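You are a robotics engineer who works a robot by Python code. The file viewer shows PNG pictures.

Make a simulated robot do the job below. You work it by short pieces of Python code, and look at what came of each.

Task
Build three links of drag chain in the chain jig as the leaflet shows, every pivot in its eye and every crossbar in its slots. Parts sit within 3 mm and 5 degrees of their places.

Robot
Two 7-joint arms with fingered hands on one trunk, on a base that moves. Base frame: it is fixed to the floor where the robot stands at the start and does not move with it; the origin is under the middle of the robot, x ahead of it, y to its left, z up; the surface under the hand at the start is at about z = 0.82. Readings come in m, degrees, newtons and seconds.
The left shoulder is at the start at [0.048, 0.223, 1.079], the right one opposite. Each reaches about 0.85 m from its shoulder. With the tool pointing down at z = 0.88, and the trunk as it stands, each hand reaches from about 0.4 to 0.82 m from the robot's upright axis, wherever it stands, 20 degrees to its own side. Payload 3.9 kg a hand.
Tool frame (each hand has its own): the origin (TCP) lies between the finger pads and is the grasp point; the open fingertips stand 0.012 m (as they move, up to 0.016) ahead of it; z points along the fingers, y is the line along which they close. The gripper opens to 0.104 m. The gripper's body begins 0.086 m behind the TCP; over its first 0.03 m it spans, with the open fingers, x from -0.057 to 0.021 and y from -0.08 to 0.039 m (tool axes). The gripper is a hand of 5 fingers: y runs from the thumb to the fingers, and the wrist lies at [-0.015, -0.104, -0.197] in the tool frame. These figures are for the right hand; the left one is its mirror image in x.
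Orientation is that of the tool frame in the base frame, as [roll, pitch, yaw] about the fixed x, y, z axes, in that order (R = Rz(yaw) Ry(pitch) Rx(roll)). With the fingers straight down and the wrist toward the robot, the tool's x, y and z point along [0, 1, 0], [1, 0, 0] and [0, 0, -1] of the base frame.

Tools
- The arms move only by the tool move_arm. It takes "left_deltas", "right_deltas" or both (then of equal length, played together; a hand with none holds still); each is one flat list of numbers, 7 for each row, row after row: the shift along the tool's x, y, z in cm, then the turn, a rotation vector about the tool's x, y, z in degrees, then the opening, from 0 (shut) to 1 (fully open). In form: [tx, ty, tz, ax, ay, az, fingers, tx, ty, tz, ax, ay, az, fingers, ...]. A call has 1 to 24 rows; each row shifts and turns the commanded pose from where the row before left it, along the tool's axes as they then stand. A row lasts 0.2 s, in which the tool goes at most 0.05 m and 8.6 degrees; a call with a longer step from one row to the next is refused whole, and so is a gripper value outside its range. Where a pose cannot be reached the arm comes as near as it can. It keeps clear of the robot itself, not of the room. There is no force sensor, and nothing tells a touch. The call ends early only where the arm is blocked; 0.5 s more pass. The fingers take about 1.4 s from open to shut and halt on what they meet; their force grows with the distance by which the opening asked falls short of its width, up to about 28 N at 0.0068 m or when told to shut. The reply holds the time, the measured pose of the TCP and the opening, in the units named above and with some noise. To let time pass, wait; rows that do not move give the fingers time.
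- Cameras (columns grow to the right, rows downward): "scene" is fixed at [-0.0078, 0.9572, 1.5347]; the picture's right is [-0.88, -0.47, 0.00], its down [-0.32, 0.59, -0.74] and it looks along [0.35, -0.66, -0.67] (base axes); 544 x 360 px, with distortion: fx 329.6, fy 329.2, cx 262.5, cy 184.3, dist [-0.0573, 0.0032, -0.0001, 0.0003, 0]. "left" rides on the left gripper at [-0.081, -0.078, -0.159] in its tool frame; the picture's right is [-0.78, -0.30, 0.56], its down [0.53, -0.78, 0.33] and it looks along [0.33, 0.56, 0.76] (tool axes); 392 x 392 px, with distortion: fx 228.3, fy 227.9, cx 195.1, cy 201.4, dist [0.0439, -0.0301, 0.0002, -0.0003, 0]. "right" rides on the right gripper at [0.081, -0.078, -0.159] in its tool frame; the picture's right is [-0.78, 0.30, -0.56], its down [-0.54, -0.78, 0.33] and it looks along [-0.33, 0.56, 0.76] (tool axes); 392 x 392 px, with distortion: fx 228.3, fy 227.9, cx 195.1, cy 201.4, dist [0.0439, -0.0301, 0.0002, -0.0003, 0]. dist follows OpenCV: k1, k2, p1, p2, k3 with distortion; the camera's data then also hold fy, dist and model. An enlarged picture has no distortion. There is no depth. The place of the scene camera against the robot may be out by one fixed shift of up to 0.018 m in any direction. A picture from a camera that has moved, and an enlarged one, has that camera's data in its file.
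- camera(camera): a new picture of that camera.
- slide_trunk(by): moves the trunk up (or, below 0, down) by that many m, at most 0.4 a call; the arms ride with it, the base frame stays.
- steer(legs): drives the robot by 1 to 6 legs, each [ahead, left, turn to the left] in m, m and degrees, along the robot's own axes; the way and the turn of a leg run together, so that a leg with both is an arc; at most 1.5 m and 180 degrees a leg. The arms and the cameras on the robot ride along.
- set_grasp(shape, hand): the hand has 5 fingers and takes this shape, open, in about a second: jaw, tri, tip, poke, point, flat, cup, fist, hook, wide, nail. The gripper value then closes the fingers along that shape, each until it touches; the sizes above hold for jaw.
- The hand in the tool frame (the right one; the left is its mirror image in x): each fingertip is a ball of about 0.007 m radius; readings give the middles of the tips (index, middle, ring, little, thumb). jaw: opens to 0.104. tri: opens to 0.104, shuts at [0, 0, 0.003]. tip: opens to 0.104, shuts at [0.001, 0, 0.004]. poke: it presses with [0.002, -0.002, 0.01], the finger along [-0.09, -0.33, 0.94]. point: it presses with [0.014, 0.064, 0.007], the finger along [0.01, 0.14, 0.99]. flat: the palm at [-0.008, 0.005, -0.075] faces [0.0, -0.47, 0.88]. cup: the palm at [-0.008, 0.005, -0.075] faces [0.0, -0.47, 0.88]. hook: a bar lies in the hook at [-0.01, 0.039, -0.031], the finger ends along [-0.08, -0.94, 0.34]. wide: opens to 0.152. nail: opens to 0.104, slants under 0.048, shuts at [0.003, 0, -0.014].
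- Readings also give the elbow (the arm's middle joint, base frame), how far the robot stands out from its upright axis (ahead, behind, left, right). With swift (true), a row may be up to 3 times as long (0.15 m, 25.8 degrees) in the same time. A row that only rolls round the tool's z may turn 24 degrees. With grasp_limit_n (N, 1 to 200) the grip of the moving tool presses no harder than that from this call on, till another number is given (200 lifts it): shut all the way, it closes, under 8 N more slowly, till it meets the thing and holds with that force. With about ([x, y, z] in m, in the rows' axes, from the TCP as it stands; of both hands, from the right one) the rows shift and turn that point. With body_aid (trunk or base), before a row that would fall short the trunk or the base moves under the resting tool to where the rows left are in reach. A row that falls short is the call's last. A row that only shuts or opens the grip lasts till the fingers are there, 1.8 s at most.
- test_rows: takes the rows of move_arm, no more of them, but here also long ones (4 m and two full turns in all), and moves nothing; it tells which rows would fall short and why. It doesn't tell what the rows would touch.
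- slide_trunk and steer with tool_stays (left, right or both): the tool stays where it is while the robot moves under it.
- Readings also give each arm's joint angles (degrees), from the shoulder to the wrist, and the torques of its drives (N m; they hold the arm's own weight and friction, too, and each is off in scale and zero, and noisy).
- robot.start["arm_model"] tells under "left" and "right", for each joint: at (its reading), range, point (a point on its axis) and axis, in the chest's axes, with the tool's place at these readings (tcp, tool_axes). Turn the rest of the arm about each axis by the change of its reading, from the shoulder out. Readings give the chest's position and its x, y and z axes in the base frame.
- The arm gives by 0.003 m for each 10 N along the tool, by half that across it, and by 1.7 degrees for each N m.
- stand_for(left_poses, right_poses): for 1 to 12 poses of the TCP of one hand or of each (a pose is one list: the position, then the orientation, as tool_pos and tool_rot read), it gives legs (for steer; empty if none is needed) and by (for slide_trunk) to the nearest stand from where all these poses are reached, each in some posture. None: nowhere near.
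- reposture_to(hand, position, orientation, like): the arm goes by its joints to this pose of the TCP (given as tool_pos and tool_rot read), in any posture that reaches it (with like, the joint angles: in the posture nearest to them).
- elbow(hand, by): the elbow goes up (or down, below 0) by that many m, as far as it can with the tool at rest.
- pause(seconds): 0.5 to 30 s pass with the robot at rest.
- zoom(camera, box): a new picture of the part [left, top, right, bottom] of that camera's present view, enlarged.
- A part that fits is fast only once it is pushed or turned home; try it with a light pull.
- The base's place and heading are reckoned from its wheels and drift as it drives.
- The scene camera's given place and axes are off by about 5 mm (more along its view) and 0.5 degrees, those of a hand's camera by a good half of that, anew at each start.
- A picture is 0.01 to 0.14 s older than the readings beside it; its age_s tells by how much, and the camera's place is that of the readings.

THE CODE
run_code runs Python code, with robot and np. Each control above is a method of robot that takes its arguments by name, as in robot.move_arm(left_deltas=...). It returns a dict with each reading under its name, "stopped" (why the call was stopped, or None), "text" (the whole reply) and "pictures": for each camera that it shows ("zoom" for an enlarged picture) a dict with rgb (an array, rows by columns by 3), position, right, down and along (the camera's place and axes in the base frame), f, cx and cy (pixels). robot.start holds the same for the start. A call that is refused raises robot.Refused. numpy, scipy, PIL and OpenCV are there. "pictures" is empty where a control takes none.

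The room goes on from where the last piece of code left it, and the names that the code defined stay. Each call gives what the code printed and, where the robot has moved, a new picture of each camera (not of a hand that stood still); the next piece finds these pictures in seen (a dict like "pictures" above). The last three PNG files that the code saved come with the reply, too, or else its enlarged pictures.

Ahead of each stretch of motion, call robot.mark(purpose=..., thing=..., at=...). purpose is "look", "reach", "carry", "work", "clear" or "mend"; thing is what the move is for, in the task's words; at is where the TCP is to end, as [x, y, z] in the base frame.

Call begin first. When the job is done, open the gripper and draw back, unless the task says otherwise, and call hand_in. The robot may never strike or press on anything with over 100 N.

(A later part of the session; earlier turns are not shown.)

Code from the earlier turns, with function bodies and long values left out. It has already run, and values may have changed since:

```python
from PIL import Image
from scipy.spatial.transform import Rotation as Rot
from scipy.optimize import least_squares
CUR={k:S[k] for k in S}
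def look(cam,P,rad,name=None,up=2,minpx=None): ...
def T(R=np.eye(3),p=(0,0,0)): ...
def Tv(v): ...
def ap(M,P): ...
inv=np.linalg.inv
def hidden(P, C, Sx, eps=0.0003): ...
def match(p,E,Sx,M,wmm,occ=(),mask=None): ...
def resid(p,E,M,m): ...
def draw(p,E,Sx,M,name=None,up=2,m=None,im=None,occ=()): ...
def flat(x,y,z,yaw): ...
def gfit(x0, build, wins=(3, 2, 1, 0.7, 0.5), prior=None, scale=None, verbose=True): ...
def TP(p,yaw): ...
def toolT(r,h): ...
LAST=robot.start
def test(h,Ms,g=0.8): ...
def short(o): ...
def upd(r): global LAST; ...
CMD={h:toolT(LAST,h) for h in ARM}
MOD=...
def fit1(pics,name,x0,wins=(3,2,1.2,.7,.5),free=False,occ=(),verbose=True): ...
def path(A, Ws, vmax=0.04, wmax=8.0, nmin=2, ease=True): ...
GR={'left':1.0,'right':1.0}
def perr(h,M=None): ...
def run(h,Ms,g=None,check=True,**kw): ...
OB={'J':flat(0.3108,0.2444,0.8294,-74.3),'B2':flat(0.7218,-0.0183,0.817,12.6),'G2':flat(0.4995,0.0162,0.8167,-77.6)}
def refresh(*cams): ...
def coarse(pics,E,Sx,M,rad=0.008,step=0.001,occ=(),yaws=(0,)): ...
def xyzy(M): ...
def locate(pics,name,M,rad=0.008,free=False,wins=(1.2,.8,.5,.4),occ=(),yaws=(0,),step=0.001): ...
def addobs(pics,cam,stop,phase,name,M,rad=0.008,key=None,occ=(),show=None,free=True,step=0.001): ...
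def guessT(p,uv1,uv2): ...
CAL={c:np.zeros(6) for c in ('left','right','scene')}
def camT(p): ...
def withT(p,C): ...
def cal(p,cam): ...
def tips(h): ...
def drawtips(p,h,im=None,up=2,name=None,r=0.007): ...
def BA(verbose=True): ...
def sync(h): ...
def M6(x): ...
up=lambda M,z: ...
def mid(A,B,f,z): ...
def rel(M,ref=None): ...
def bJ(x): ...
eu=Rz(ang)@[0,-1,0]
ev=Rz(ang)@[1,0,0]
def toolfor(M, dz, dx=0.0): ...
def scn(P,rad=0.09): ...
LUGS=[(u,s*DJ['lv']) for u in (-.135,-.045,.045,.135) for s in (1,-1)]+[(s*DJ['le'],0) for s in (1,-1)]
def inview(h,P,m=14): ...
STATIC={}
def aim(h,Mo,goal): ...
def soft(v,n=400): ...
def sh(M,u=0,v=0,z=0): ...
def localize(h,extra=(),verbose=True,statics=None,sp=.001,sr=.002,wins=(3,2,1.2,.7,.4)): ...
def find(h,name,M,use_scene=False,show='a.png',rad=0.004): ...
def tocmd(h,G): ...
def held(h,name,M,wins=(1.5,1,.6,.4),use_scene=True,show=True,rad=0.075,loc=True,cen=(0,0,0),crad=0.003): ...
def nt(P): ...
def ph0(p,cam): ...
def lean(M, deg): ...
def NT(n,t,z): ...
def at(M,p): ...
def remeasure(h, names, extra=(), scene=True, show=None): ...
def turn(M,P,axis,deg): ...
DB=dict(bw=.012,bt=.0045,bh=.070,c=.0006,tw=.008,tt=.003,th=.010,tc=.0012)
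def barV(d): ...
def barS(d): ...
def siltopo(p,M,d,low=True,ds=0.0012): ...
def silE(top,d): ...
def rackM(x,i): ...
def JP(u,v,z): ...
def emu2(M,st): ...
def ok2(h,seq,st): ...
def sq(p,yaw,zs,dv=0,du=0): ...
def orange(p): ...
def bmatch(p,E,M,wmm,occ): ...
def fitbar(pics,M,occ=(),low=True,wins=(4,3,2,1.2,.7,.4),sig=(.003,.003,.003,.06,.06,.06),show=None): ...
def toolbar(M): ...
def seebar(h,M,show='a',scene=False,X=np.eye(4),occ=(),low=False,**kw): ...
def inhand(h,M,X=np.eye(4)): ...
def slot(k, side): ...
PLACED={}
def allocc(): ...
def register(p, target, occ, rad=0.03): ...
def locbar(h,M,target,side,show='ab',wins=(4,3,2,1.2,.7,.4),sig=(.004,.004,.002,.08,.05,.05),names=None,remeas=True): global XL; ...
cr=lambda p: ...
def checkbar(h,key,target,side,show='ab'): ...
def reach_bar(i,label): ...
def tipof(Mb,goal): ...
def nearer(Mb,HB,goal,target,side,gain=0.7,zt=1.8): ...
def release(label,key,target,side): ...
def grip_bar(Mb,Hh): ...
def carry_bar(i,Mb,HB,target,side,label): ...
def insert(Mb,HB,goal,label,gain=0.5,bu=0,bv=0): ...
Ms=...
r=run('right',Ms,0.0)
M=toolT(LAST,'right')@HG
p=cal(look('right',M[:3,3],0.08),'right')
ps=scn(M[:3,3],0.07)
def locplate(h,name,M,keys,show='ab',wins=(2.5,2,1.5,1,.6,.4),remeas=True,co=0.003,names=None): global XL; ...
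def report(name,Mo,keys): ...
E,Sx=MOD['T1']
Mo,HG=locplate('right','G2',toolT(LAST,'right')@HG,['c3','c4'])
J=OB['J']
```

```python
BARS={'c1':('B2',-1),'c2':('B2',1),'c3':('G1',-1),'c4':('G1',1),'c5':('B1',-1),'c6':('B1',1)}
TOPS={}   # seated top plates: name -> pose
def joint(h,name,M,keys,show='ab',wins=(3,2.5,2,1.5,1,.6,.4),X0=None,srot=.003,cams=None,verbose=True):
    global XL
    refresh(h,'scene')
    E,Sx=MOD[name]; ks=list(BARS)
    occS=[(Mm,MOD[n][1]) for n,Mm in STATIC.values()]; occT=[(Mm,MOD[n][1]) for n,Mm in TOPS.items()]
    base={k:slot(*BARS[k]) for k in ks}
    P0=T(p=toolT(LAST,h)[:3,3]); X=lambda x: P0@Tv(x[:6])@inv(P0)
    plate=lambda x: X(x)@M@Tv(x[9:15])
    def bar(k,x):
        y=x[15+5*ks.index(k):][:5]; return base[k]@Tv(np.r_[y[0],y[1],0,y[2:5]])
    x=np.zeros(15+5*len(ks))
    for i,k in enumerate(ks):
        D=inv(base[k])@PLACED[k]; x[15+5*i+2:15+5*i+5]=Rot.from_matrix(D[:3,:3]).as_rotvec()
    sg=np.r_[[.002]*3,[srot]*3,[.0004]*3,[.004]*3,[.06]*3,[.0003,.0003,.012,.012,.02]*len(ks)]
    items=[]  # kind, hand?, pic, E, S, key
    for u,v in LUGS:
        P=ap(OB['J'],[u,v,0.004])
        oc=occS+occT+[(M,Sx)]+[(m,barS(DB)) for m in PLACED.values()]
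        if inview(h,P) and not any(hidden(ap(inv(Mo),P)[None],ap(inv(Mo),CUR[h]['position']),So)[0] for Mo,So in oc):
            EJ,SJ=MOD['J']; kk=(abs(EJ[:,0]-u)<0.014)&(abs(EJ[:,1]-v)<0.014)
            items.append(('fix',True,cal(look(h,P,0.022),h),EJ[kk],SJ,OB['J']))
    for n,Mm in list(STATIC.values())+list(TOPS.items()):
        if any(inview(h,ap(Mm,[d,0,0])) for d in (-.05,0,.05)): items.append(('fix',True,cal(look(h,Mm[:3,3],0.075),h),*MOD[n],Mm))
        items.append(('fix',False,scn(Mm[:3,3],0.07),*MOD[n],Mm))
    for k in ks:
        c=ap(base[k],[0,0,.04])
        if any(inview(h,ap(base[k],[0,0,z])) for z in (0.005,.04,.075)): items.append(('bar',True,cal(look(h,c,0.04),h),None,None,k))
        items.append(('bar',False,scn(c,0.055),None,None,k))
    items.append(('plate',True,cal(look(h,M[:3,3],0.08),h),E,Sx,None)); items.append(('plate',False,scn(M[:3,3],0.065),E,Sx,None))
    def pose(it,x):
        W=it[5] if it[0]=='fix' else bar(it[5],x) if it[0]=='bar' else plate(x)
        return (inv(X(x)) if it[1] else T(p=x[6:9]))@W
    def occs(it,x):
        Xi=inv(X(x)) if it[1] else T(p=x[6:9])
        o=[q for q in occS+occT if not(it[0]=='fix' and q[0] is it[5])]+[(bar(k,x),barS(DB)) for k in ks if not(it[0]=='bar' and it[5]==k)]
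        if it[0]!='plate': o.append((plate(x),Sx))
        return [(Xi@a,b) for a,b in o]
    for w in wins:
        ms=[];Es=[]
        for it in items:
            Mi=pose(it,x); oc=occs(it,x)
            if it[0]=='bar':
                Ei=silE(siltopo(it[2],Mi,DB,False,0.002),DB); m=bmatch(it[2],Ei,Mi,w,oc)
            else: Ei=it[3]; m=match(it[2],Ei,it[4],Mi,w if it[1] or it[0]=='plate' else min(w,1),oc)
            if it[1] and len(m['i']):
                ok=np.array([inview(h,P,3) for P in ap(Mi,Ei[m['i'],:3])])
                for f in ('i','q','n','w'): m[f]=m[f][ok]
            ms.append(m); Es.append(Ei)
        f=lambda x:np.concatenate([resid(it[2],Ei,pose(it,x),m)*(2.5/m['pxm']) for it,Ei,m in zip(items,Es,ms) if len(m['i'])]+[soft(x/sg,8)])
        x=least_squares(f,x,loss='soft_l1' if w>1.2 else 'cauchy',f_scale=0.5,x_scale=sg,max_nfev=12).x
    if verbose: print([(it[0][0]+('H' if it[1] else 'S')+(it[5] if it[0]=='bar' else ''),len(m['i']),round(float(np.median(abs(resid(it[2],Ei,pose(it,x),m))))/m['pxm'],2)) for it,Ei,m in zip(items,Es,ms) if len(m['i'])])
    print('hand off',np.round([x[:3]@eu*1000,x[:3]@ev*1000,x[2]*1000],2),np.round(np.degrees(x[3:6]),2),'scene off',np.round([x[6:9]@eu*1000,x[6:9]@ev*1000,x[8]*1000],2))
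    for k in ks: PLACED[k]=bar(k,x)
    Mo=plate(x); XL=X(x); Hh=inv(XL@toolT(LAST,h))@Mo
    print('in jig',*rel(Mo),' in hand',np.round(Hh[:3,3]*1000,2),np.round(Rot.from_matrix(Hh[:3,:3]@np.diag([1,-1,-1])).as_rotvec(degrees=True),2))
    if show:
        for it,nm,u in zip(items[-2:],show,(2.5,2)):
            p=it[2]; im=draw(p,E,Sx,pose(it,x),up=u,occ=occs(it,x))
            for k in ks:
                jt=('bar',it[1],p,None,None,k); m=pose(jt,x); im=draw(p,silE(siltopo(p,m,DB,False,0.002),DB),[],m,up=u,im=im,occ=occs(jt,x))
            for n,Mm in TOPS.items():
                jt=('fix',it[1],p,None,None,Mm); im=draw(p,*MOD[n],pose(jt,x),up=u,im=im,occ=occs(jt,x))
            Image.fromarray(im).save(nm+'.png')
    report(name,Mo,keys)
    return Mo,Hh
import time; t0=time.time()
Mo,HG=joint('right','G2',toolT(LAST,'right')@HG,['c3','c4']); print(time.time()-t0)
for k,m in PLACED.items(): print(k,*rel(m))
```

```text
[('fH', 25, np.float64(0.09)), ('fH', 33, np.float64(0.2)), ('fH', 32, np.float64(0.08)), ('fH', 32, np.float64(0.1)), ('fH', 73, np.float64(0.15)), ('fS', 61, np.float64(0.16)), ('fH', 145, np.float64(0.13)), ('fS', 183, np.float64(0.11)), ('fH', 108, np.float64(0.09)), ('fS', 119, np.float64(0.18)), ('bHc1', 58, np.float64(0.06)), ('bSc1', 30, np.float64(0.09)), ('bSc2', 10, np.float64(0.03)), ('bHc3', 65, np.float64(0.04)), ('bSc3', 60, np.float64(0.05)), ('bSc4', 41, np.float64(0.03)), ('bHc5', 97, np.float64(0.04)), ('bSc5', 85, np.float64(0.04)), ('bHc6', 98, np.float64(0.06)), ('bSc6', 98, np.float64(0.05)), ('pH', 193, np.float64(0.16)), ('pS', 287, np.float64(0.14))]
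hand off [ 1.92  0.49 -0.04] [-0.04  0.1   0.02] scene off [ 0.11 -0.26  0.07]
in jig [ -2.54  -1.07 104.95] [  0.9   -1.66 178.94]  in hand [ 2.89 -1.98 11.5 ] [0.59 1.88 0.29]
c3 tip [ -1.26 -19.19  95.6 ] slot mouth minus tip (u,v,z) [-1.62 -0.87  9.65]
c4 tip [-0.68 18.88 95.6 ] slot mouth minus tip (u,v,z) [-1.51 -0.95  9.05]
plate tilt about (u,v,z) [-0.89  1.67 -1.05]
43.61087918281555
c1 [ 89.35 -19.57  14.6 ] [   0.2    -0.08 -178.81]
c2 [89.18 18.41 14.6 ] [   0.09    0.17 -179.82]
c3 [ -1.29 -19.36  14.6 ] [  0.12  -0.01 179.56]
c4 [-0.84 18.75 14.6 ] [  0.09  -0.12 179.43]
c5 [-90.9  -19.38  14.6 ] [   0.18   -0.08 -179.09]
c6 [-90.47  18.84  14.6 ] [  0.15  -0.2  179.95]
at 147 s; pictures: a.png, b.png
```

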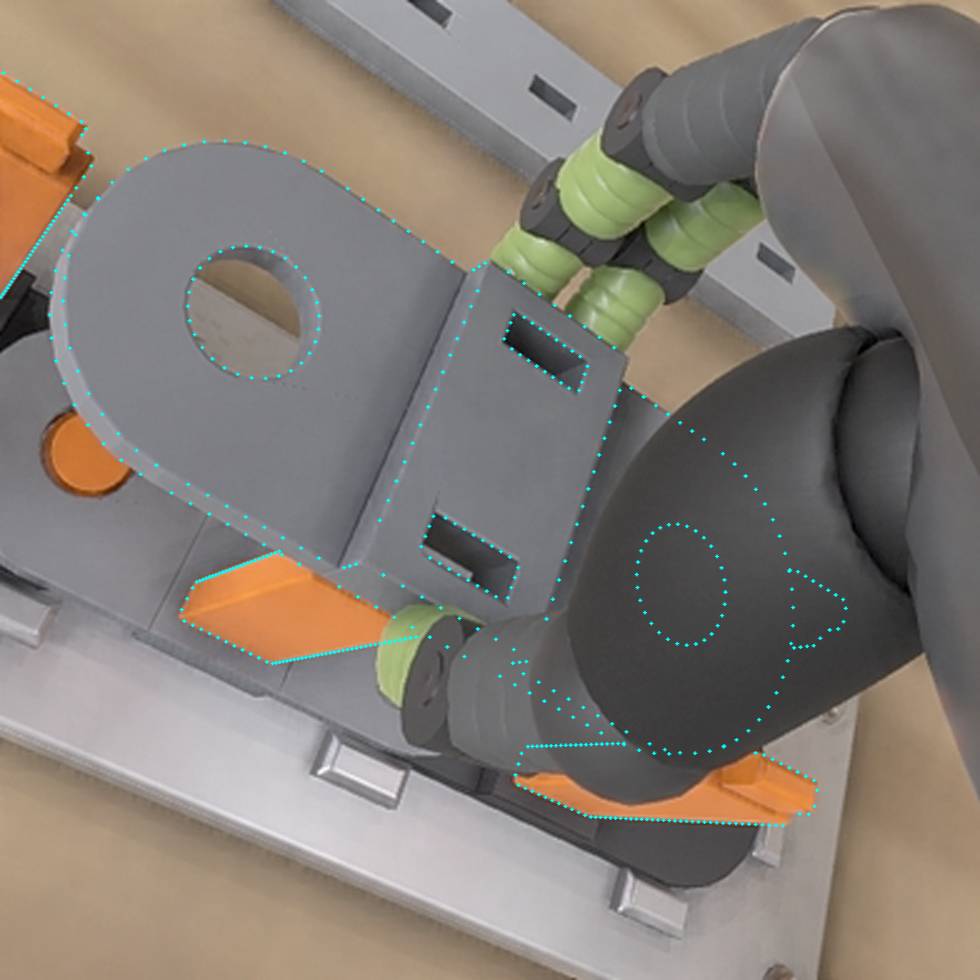

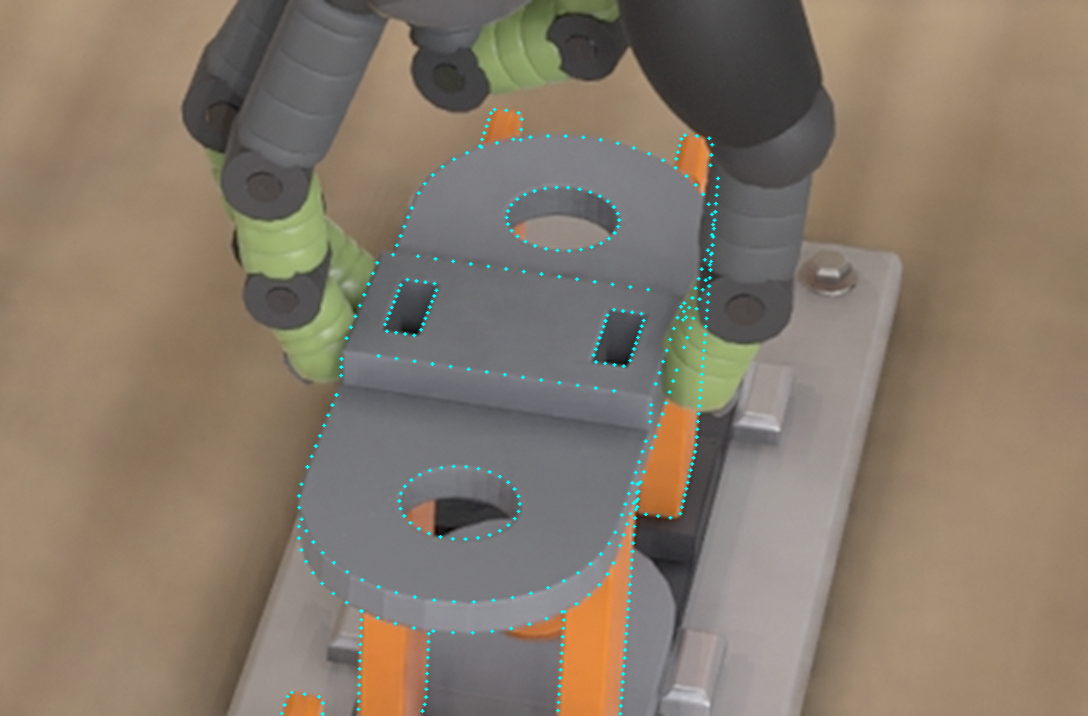

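```python
def goal_top(name,keys):
    J=OB['J']; Ji=inv(J)
    tips=np.array([ap(Ji,ap(PLACED[k],[0,0,.081])) for k in keys]); c=tips.mean(0); d=tips[1]-tips[0]
    yl=np.degrees(np.arctan2(-d[0],d[1])); yb=np.mean([(rel(PLACED[k])[1][2]+360)%360-180 for k in keys])
    return J@flat(c[0],c[1],0.0846 if name=='G2' else 0.0986,180+0.7*yl+0.3*yb)
def near_top(h,name,Mo,goal,zt,gain=0.7,rg=1.0,g=0.0):
    zb=0.0 if name=='G2' else -0.014
    P=ap(Mo,[0,0,zb]); Q=ap(goal,[0,0,zb+0.011+zt/1000]); d=(Q-P)*1000
    Rv=Rot.from_matrix(goal[:3,:3]@Mo[:3,:3].T).as_rotvec()*rg; A=CMD[h]
    print('shift',np.round([d@eu,d@ev,d[2]],2),'turn',np.round(np.degrees([Rv@eu,Rv@ev,Rv[2]]),2))
    f=lambda k,z: sh(T(p=P)@T(Rot.from_rotvec(Rv*k).as_matrix())@T(p=-P)@A,d@eu*gain*k,d@ev*gain*k,d[2]*z)
    return run(h,[f(0.7,0.4),f(1,0.8),f(1,1)],g)
GOALG=goal_top('G2',['c3','c4']); print(rel(GOALG))
r=near_top('right','G2',Mo,GOALG,2.3,gain=0.6)
Mo,HG=joint('right','G2',toolT(LAST,'right')@HG,['c3','c4'],wins=(3,2,1.5,1,.6,.4))
```

```text
(array([-0.97, -0.15, 84.6 ]), array([  0.  ,   0.  , 179.23]))
shift [ 1.56  0.91 -7.05] turn [ 0.88 -1.68  0.28]
t 148.4 stopped None rows 3 pos [0.3131, 0.2393, 0.9425] [179.3, 1.7, 105.6] err(u,v,z) [-1.8  1.5  1. ] [-0.03 -0.13 -0.1 ] gap 0.0507 q [123.2, 12.3, -102.0, 115.5, -97.1, 100.2, -49.9]
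[('fH', 25, np.float64(0.06)), ('fH', 32, np.float64(0.18)), ('fH', 32, np.float64(0.07)), ('fH', 32, np.float64(0.09)), ('fH', 73, np.float64(0.16)), ('fS', 62, np.float64(0.14)), ('fH', 142, np.float64(0.16)), ('fS', 182, np.float64(0.1)), ('fH', 119, np.float64(0.09)), ('fS', 112, np.float64(0.18)), ('bHc1', 61, np.float64(0.05)), ('bSc1', 21, np.float64(0.1)), ('bSc2', 9, np.float64(0.05)), ('bHc3', 64, np.float64(0.03)), ('bSc3', 59, np.float64(0.04)), ('bSc4', 35, np.float64(0.03)), ('bHc5', 92, np.float64(0.03)), ('bSc5', 85, np.float64(0.05)), ('bHc6', 89, np.float64(0.05)), ('bSc6', 98, np.float64(0.04)), ('pH', 194, np.float64(0.15)), ('pS', 287, np.float64(0.13))]
hand off [ 0.43 -0.42 -0.11] [-0.07  0.03  0.08] scene off [ 0.1  -0.28  0.06]
in jig [-0.64 -0.32 99.08] [ -0.12   0.01 179.35]  in hand [ 1.71 -0.88 11.54] [0.53 1.75 0.47]
c3 tip [ -1.13 -19.14  95.6 ] slot mouth minus tip (u,v,z) [ 0.28 -0.17  3.44]
c4 tip [-0.69 18.88 95.6 ] slot mouth minus tip (u,v,z) [ 0.27 -0.2   3.53]
plate tilt about (u,v,z) [ 0.12 -0.01 -0.65]
at 148 s; pictures: scene, right, a.png, b.png
```

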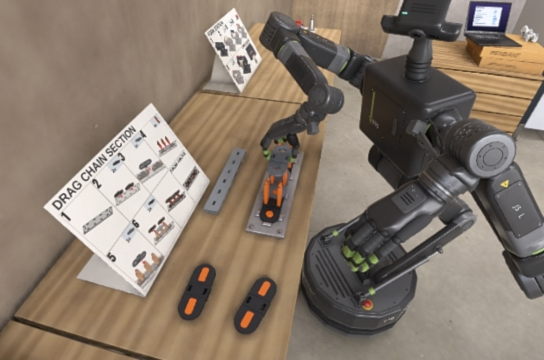

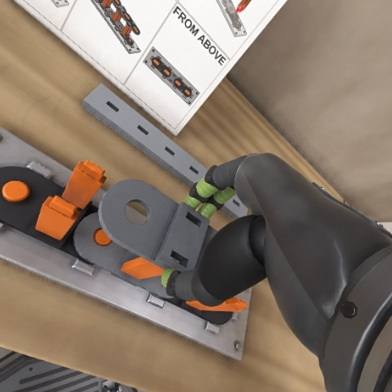

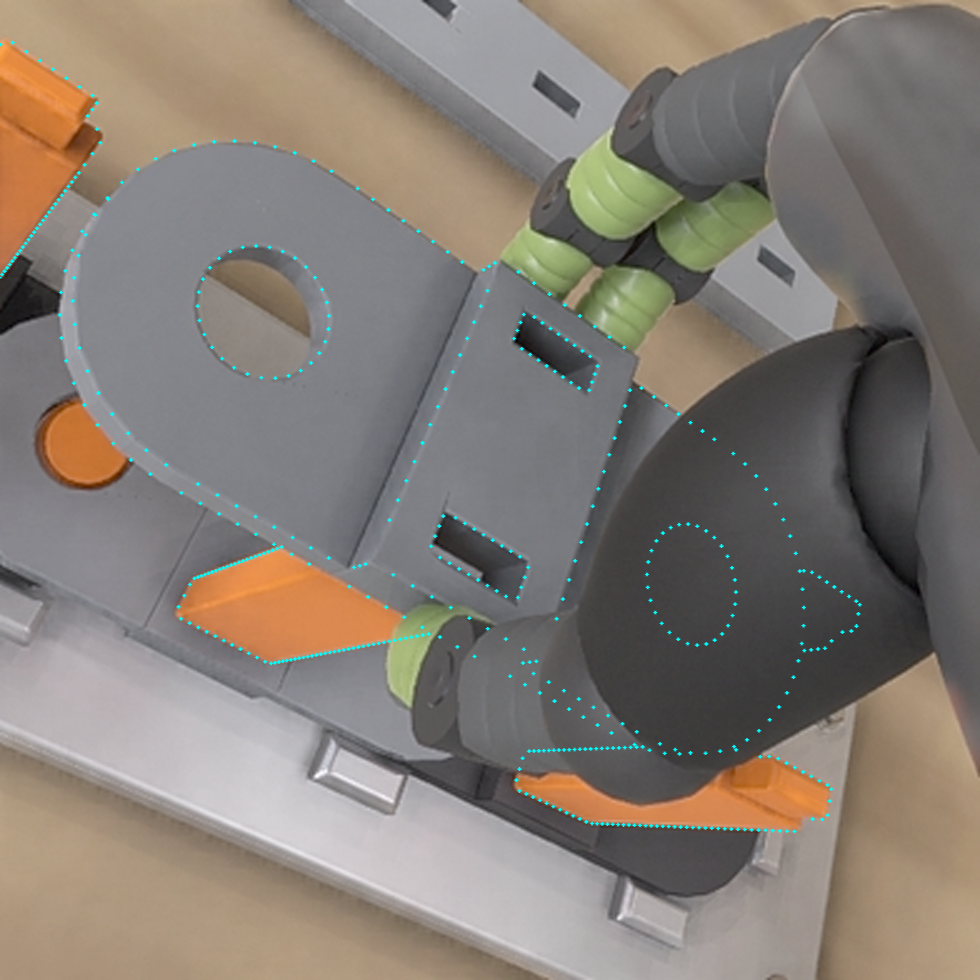

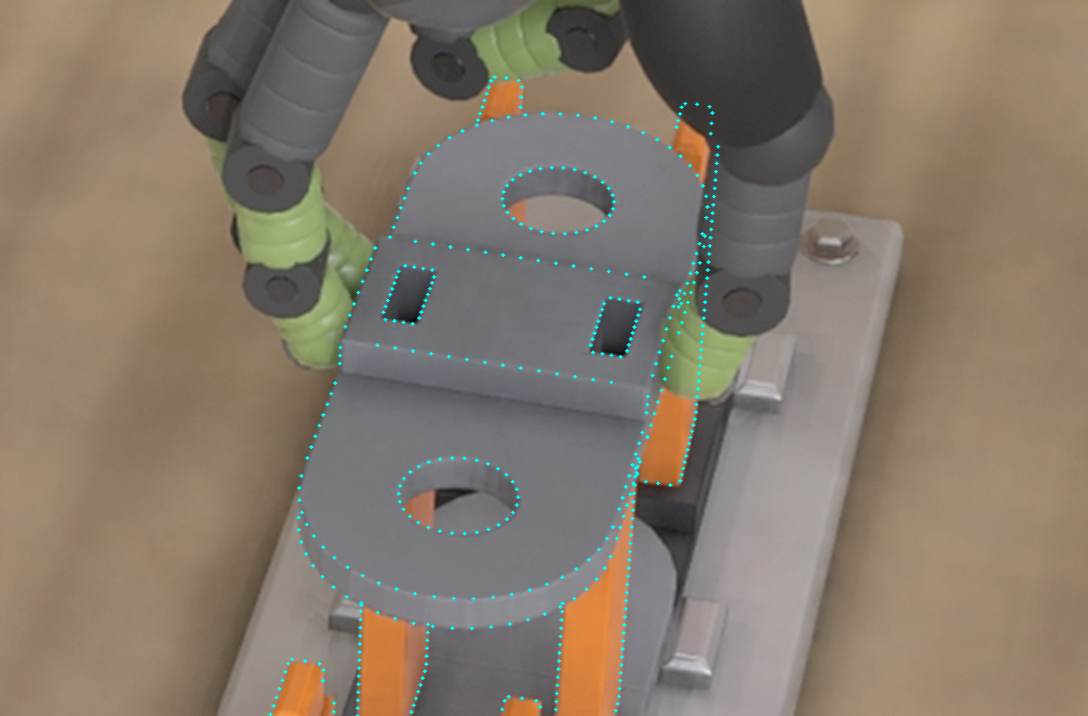

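```python
robot.mark(purpose='work',thing='second grey plate',at=[float(v) for v in sh(toolT(LAST,'right'),0,0,-14.5)[:3,3]])
e0=perr('right')[0]; tq0=LAST['right_joint torques']; A0=CMD['right']
r=run('right',[sh(A0,0,0,-2.5),sh(A0,0,0,-5),sh(A0,0,0,-7.5)],0.0); print(perr('right')[0]-e0,tq0,r['right_joint torques'],r['right_fingertips'])
Mo,HG=joint('right','G2',toolT(LAST,'right')@HG,['c3','c4'],wins=(3,2,1.5,1,.6,.4),verbose=False)
```

```text
t 149.3 stopped None rows 3 pos [0.3121, 0.2386, 0.9352] [179.3, 1.7, 105.6] err(u,v,z) [-1.4  0.3  1.2] [-0.03 -0.13 -0.1 ] gap 0.0508 q [122.5, 12.2, -102.6, 115.8, -98.0, 99.8, -49.2]
[ 0.4 -1.2  0.2] [13.38, 2.8, 4.79, -1.4, -0.56, 0.74, 0.36] [13.49, 2.87, 4.82, -1.19, -0.64, 0.71, 0.38] [[0.0076, 0.0332, 0.0039], [-0.0092, 0.0334, 0.0044], [-0.0251, -0.0033, -0.0659], [-0.0373, -0.0042, -0.0713], [-0.0003, -0.0325, 0.0032]]
hand off [0.86 0.37 0.13] [0.01 0.5  0.08] scene off [ 0.01 -0.3   0.2 ]
in jig [-0.17  0.2  91.56] [ -0.36   0.65 179.31]  in hand [ 2.06  0.08 12.  ] [-0.13  0.9   0.51]
c3 tip [ -0.94 -19.08  95.6 ] slot mouth minus tip (u,v,z) [ 0.54  0.28 -4.16]
c4 tip [-0.72 18.96 95.6 ] slot mouth minus tip (u,v,z) [ 0.78  0.24 -3.92]
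plate tilt about (u,v,z) [ 0.35 -0.66 -0.69]
at 149 s; pictures: scene, right, a.png, b.png
```

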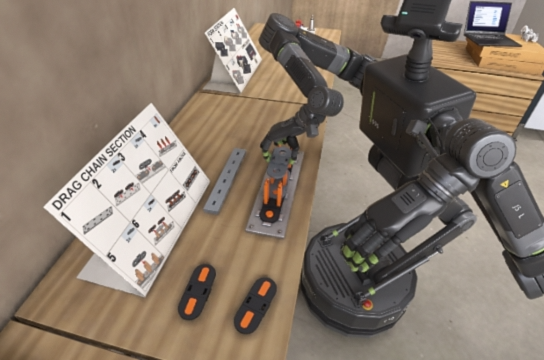

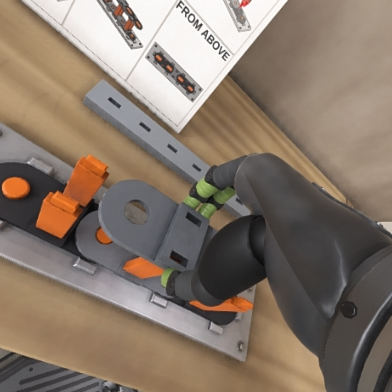

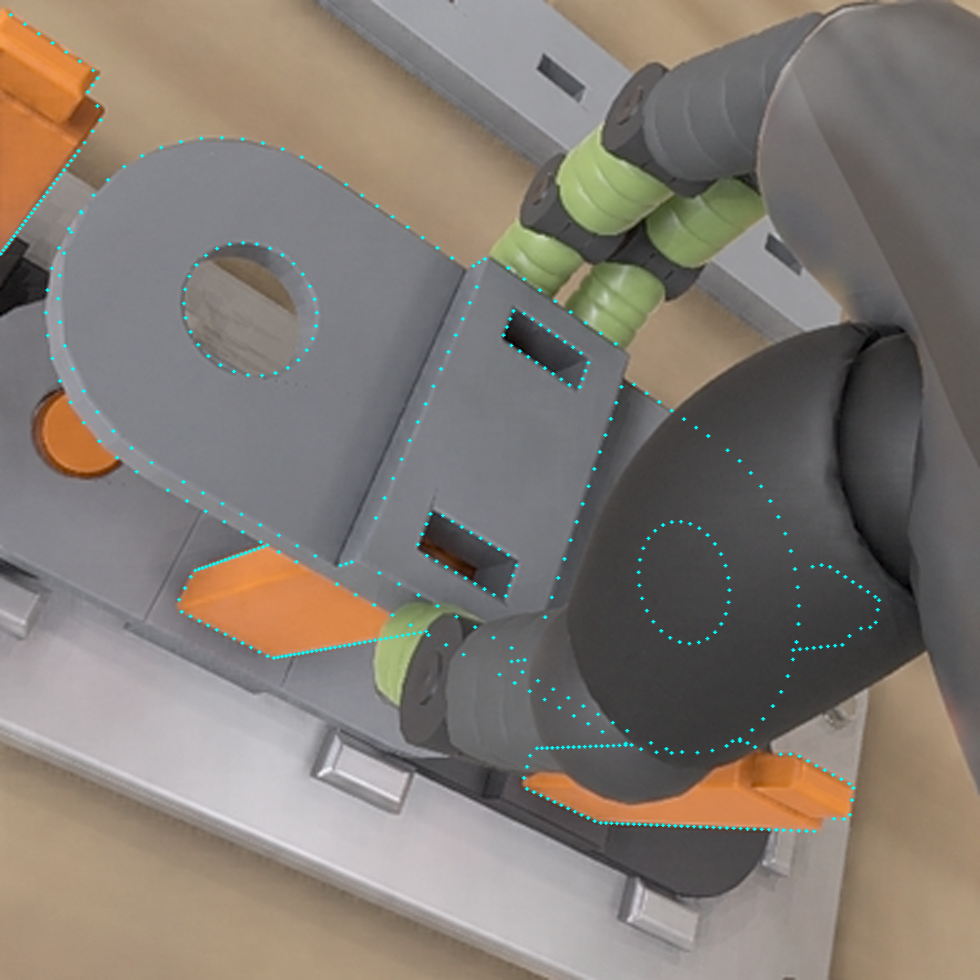

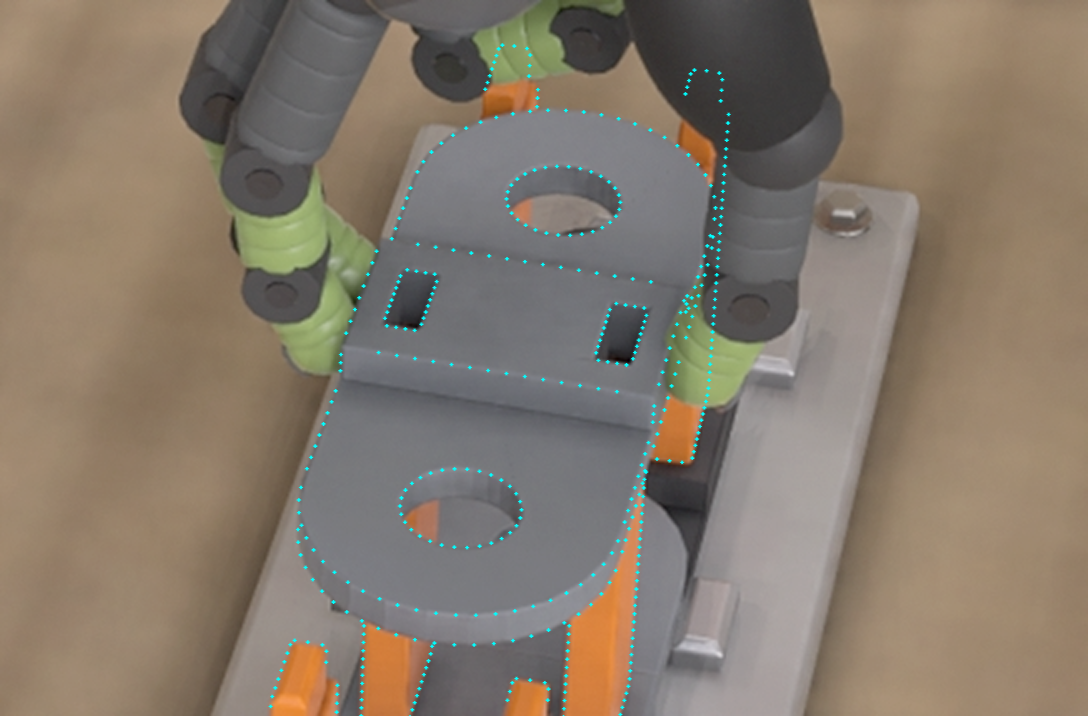

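```python
r=run('right',[sh(A0,-0.1,0,-11),sh(A0,-0.2,0,-14),sh(A0,-0.2,0,-15.8)],0.0); print(perr('right')[0]-e0,tq0,r['right_joint torques'],r['right_fingertips'])
Mo,HG=joint('right','G2',toolT(LAST,'right')@HG,['c3','c4'],wins=(3,2,1.5,1,.6,.4),verbose=False)
```

```text
t 150.2 stopped None rows 3 pos [0.3123, 0.2402, 0.9283] [179.2, 1.7, 105.6] err(u,v,z) [-2.7  0.9  2.6] [ 0.07 -0.13 -0.09] gap 0.0506 q [121.7, 11.9, -103.3, 115.9, -99.0, 99.4, -48.6]
[-0.9 -0.6  1.6] [13.38, 2.8, 4.79, -1.4, -0.56, 0.74, 0.36] [12.05, 3.12, 3.82, -0.77, -0.33, 0.24, 0.24] [[0.0076, 0.0332, 0.0039], [-0.0092, 0.0334, 0.0044], [-0.0251, -0.0033, -0.0659], [-0.0373, -0.0042, -0.0713], [-0.0003, -0.0325, 0.0032]]
hand off [ 0.77 -0.58 -0.37] [-0.07  0.18  0.03] scene off [ 0.09 -0.28  0.09]
in jig [-1.35 -0.47 84.43] [ -0.07   0.07 179.41]  in hand [ 1.68 -0.35 11.74] [0.54 1.65 0.37]
c3 tip [ -1.52 -19.35  95.6 ] slot mouth minus tip (u,v,z) [ -0.03  -0.12 -11.2 ]
c4 tip [-0.73 18.81 95.6 ] slot mouth minus tip (u,v,z) [ -0.41  -0.29 -11.15]
plate tilt about (u,v,z) [ 0.07 -0.07 -0.59]
at 150 s; pictures: scene, right, a.png, b.png
```

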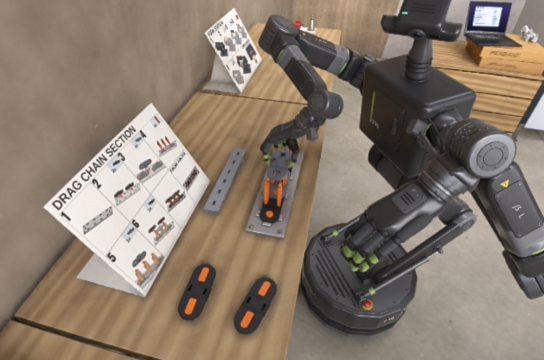

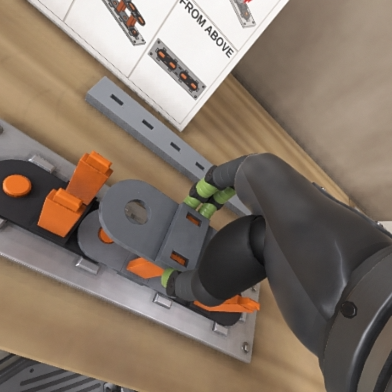

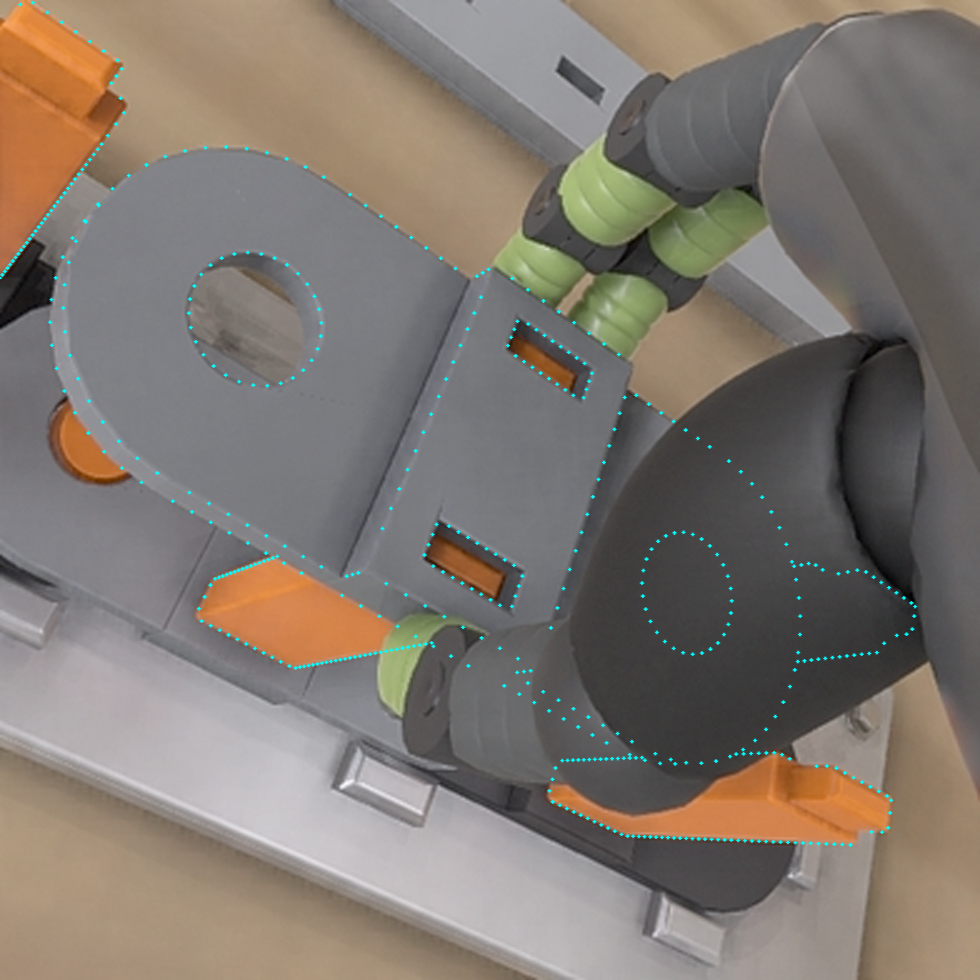

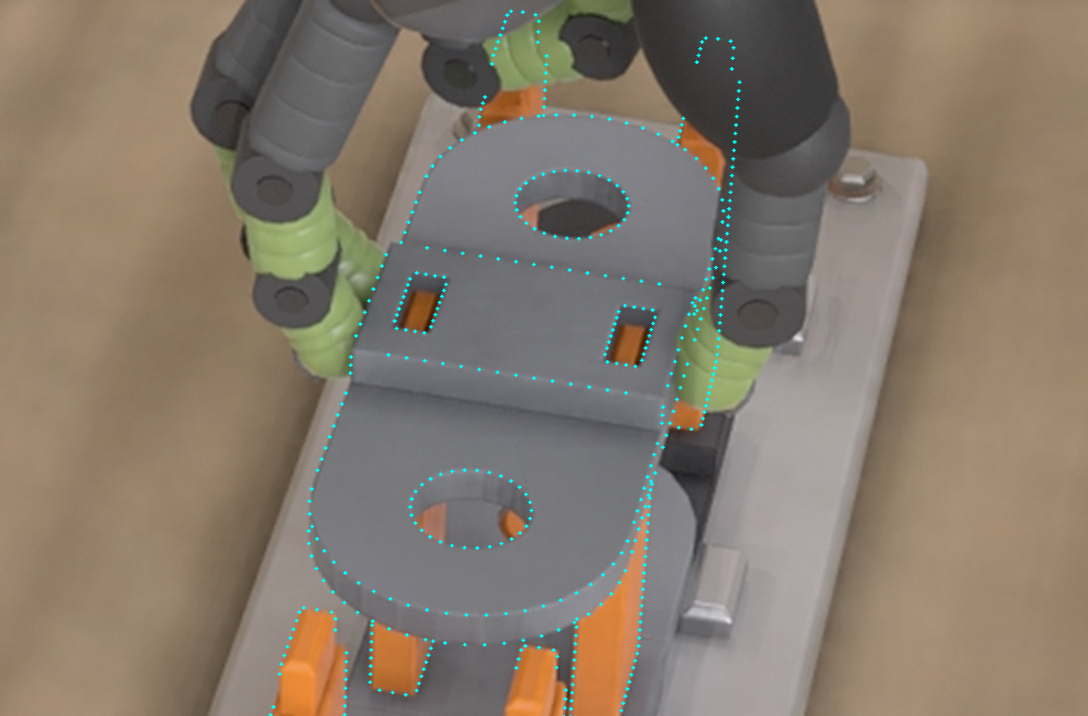

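```python
TOPS['G2']=Mo
for k in ('T1','T2'): print(k,*rel(OB[k]))
MT={k:OB[k]@flat(0,0,0,180) for k in ('T1','T2')}
A=CMD['right']
for k in ('T1','T2'):
    G=toolfor(MT[k],-0.0015)
    o=test('right',[up(A,0.05),up(mid(A,G,1,0.97),0),G]); print(k,o['text'][:700]); print()
print(LAST['left_tool_pos'],LAST['left_tool_rot'],LAST['left_joint angles'],LAST['right_joint angles'])
print({k:v for k,v in LAST.items() if 'chest' in k or 'trunk' in k or 'elbow' in k or 'base' in k})
print([ (j['range']) for j in robot.start['arm_model']['left']['joints']] if 'joints' in robot.start['arm_model']['left'] else robot.start['arm_model']['left'])
```

```text
T1 [-403.92  113.31    2.57] [ 0.    0.   -0.04]
T2 [-405.02  -28.26    2.57] [  0.     0.   -13.76]
T1 right hand would fall short: row 2, 3 (row 2: joint 2 at its end (1 is at the shoulder); short by 0.185 m and 1.0 degrees; no clear posture reaches the last pose from here; it does with the base 0.141 m ahead and 0.141 to the left; with body_aid the robot looks for a place from which the rows are in reach)
right fingertips at the last pose, as now bent (base frame): [[0.343, 0.678, 0.83], [0.347, 0.662, 0.83], [0.316, 0.636, 0.9], [0.318, 0.625, 0.905], [0.281, 0.653, 0.831]]

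T2 right hand would fall short: row 2, 3 (row 2: the arm would meet the robot's body; short by 0.21 m and 7.0 degrees; no clear posture reaches the last pose from here; it does with the base 0.212 m ahead and 0.212 to the left; with body_aid the robot looks for a place from which the rows are in reach)
right fingertips at the last pose, as now bent (base frame): [[0.209, 0.633, 0.83], [0.21, 0.616, 0.83], [0.173, 0.599, 0.899], [0.173, 0.587, 0.904], [0.143, 0.623, 0.83]]

[-0.0154, 0.5358, 1.0705] [-179.9, 0.1, 137.2] [65.2, 74.6, -10.8, 112.8, 80.4, -105.1, 25.8] [121.7, 11.9, -103.3, 115.9, -99.0, 99.4, -48.6]
{'left_elbow': [-0.2915, 0.413, 1.0457], 'right_elbow': [0.4406, 0.019, 1.2037], 'trunk travel left (down, up)': [-0.2, 0.191], 'chest position': [0.0132, -0.0411, 1.0835], 'chest axes': [[0.6737, 0.727, -0.1327], [-0.7337, 0.6795, -0.0019], [0.0887, 0.0986, 0.9912]]}
{'at': [64.64, 74.53, -10.37, 112.85, 80.26, -104.99, 25.66], 'range': [[-66.0, 170.0], [-23.0, 147.0], [-147.0, 147.0], [2.0, 144.0], [-164.0, 164.0], [-115.0, 115.0], [-172.0, 172.0]], 'point': [[0.0386, 0.1517, 0.0008], [0.0386, 0.2212, 0.0009], [0.0623, 0.316, -0.0102], [0.1291, 0.5361, -0.0196], [0.1804, 0.5128, 0.0615], [0.2706, 0.4265, 0.2249], [0.3092, 0.4266, 0.1858]], 'axis': [[0.0002, -1.0, -0.0017], [0.4273, -0.0014, 0.9041], [-0.241, -0.964, 0.1124], [0.7802, -0.2613, -0.5683], [-0.4383, 0.4198, -0.7948], [-0.3079, -0.9009, -0.306], [-0.7024, -0.0018, 0.7118]], 'slides': [False, False, False, False, False, False, False], 'tcp': [0.4003, 0.4119, 0.0433], 'tool_axes': [[-0.0004, 1.0, 0.0021], [0.9912, 0.0002, 0.1326], [0.1326, 0.0021, -0.9912]]}
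at 150 s; pictures: scene
```

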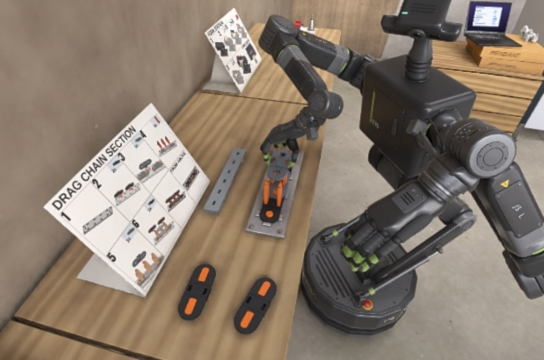

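```python
A=CMD['right']
Pk=TP(JP(300,110,0.99) if False else ap(OB['J'],[0.30,0.11,0.165]),100)
Ms=[A,sh(A,0,0,7),sh(A,0,0,20)]
Ms+=path(Ms[-1],[mid(A,Pk,0.12,0.975),mid(A,Pk,0.5,0.995),Pk],vmax=0.042)
print(len(Ms),short(test('right',Ms,0.68)))
robot.mark(purpose='clear',thing='second grey plate',at=[float(v) for v in Pk[:3,3]])
r=run('right',Ms,0.68)
refresh('scene'); ps=scn(TOPS['G2'][:3,3],0.07); M=TOPS['G2']; occ=allocc()
b=lambda x:[(ps,*MOD['G2'],M@Tv(x),occ)]
x=gfit(np.zeros(6),b,wins=(2,1.2,.7,.4),prior=lambda x:soft(x/np.r_[.002,.002,.0003,.02,.02,.02],10),scale=np.r_[[.001]*3,[.02]*3])
TOPS['G2']=M@Tv(x); print(rel(TOPS['G2'])); draw(ps,*MOD['G2'],TOPS['G2'],'a.png',2,occ=occ)
```

```text
13 every row is in reach
t 154.7 stopped None rows 13 pos [0.4985, -0.0177, 0.9988] [179.9, 0.1, 100.0] err(u,v,z) [-1.8 -1.1  2.1] [ 0.09 -0.11  0.  ] gap 0.0699 q [141.4, 78.9, -105.8, 140.1, -101.6, 104.7, -89.0]
fit: [(292, 294, np.float64(0.138))]
(array([-0.84, -0.81, 84.44]), array([ -0.07,  -0.02, 179.49]))
at 155 s; pictures: scene, right, a.png
```

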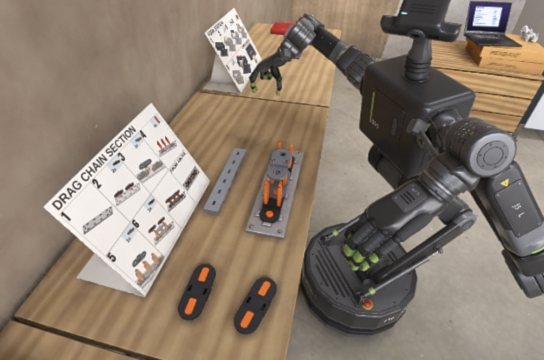

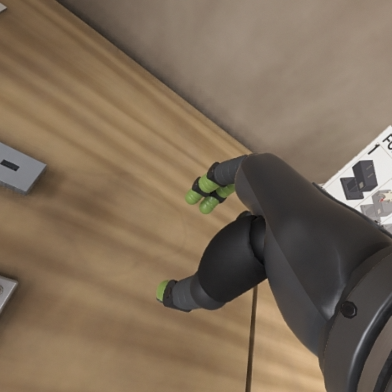

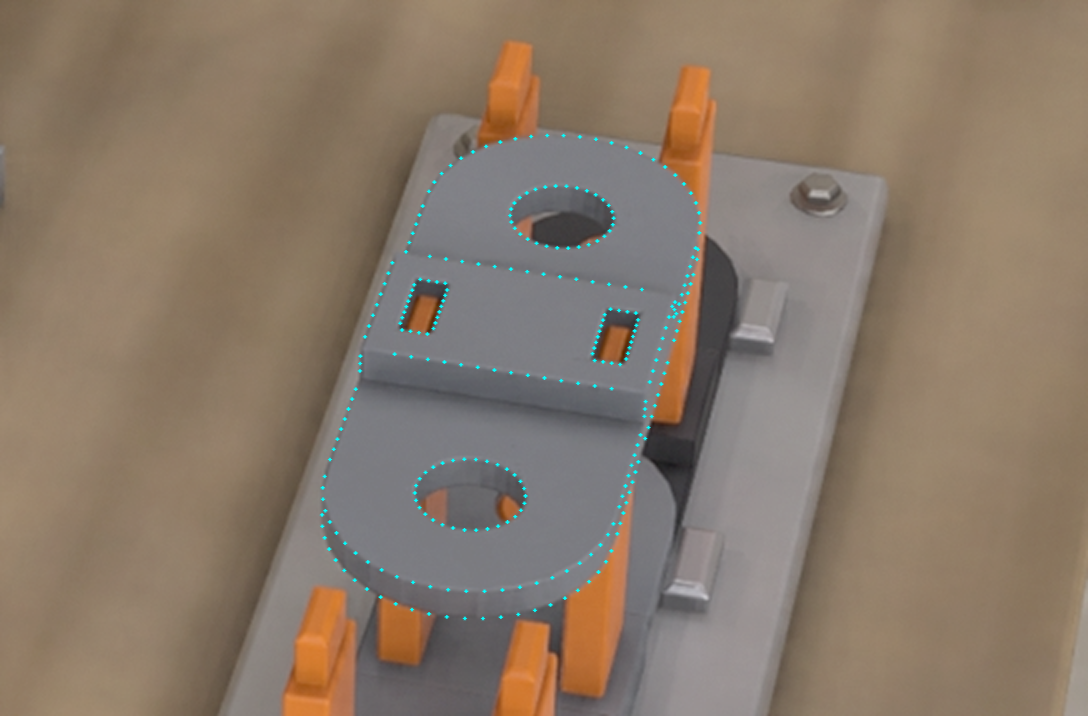

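```python
sync('left'); A=CMD['left']; print(rel(A))
for k in ('T1','T2'):
    ps=scn(OB[k][:3,3],0.09); x,B=fit1([ps],k,xyzy(OB[k]),wins=(2,1.2,.7,.4),free=False); print(k,x,xyzy(OB[k])); draw(*B[0][:4],{'T1':'a.png','T2':'b.png'}[k],1.6)
GL=goal_top('T1',['c5','c6']); GRt=goal_top('T2',['c1','c2']); print(rel(GL),rel(GRt))
for k,gl,nm in (('T2',GRt,'right'),('T1',GRt,'right'),('T1',GL,'left'),('T2',GL,'left')):
    G=toolfor(MT[k],-0.0015); Tg=toolfor(gl,-0.0015)
    o=test('left',[mid(A,G,0.5,1.0),up(G,0.05),G,up(G,0.06),mid(G,Tg,0.4,0.975),mid(G,Tg,0.7,0.975),up(Tg,0.03),Tg]); print(k,nm,o['text'].split('\n')[0][:600]); print()
```

```text
(array([-374.35, -234.45,  241.09]), array([-179.9 ,    0.1 , -148.67]))
fit: [(204, 204, np.float64(0.091))]
T1 [  0.3107   0.6589   0.8344 -74.1516] [  0.3107   0.6589   0.8343 -74.165 ]
fit: [(201, 204, np.float64(0.117))]
T2 [  0.174    0.6215   0.8352 -87.8738] [  0.1742   0.6212   0.8343 -87.8829]
(array([-90.47,  -0.03,  98.6 ]), array([  0.  ,   0.  , 179.49])) (array([89.29, -0.34, 98.6 ]), array([   0.  ,    0.  , -179.46]))
T2 right every row is in reach

T1 right every row is in reach

T1 left every row is in reach

T2 left every row is in reach
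at 155 s; pictures: scene, a.png, b.png
```

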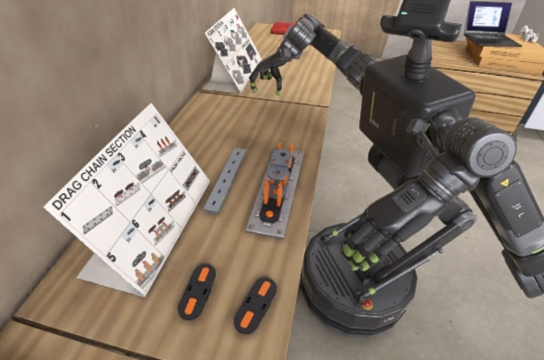

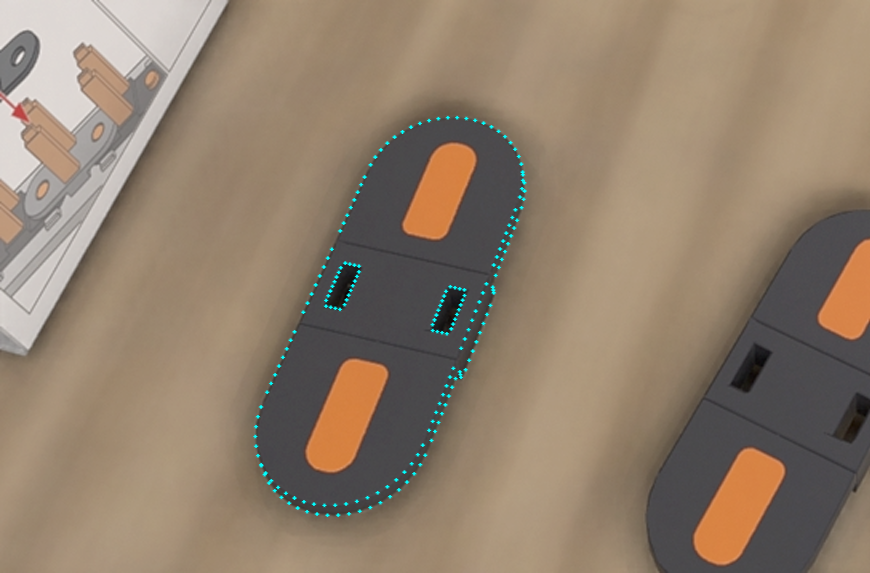

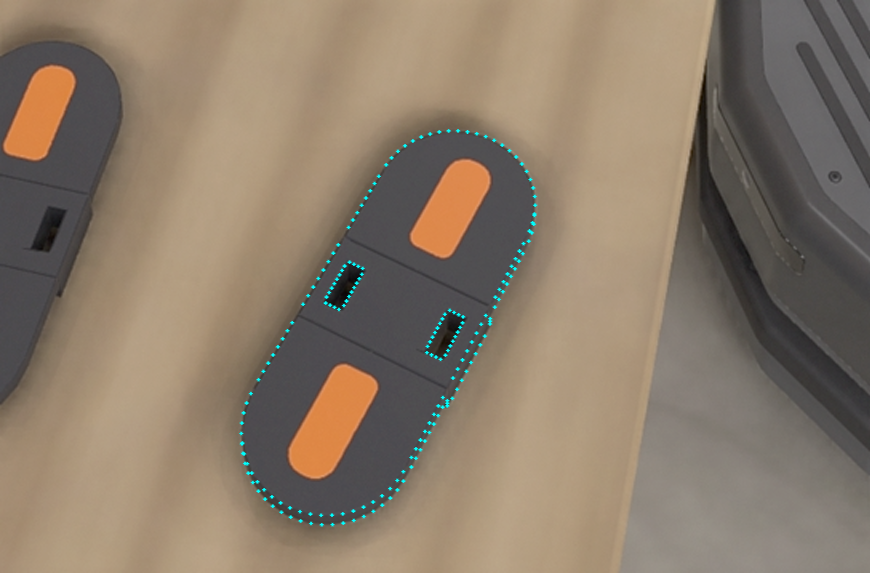

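```python
G=toolfor(MT['T2'],-0.0015); print(rel(G),G[:3,3])
robot.mark(purpose='reach',thing='first top black plate',at=[float(v) for v in G[:3,3]])
r=upd(robot.set_grasp(shape='tri',hand='left')); print(r['left_fingertips'])
GR['left']=1.0
A=CMD['left']
Ms=path(A,[mid(A,G,0.55,0.985),mid(A,G,0.92,0.905),up(G,0.036)],vmax=0.04)+[up(G,0.03)]
g=np.interp(np.arange(len(Ms)),[0,len(Ms)-3,len(Ms)],[1,0.75,0.75])
r=run('left',Ms,g); print(r['left_fingertips'])
M2=find('left','T2',MT['T2'],rad=0.007)
print(np.round(inv(toolT(LAST,'left'))@M2,4))
```

```text
(array([-405.02,  -28.26,    1.07]), array([180.  ,   0.  , 166.24])) [0.1742 0.6212 0.8328]
[[-0.0087, 0.0588, 0.0037], [0.0089, 0.0587, 0.0039], [0.0252, -0.0087, -0.0503], [0.0359, -0.0095, -0.0547], [-0.0001, -0.059, 0.002]]
t 158.7 stopped None rows 10 pos [0.1743, 0.6209, 0.8637] [-179.9, -0.1, 91.9] err(u,v,z) [ 0.3 -0.   0.9] [-0.07  0.12 -0.22] gap 0.079 q [63.5, 44.6, -30.2, 73.6, 76.0, -81.8, -33.4]
[[-0.0077, 0.046, 0.0042], [0.0087, 0.0457, 0.0036], [0.0246, -0.0064, -0.0546], [0.0359, -0.0081, -0.0617], [0.0001, -0.0467, 0.0027]]
fit: [(162, 197, np.float64(0.083))]
T2 [ 0.1748  0.6219  0.8368 92.1547 -0.006  -0.0035]
vs expected (array([ 0.64, -0.63,  2.51]), array([-0.34, -0.2 ,  0.04]))
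[[ 1.     -0.0044 -0.0017  0.0009]
 [-0.0045 -1.     -0.0077  0.0006]
 [-0.0017  0.0077 -1.      0.0269]
 [ 0.      0.      0.      1.    ]]
at 159 s; pictures: scene, left, a.png
```

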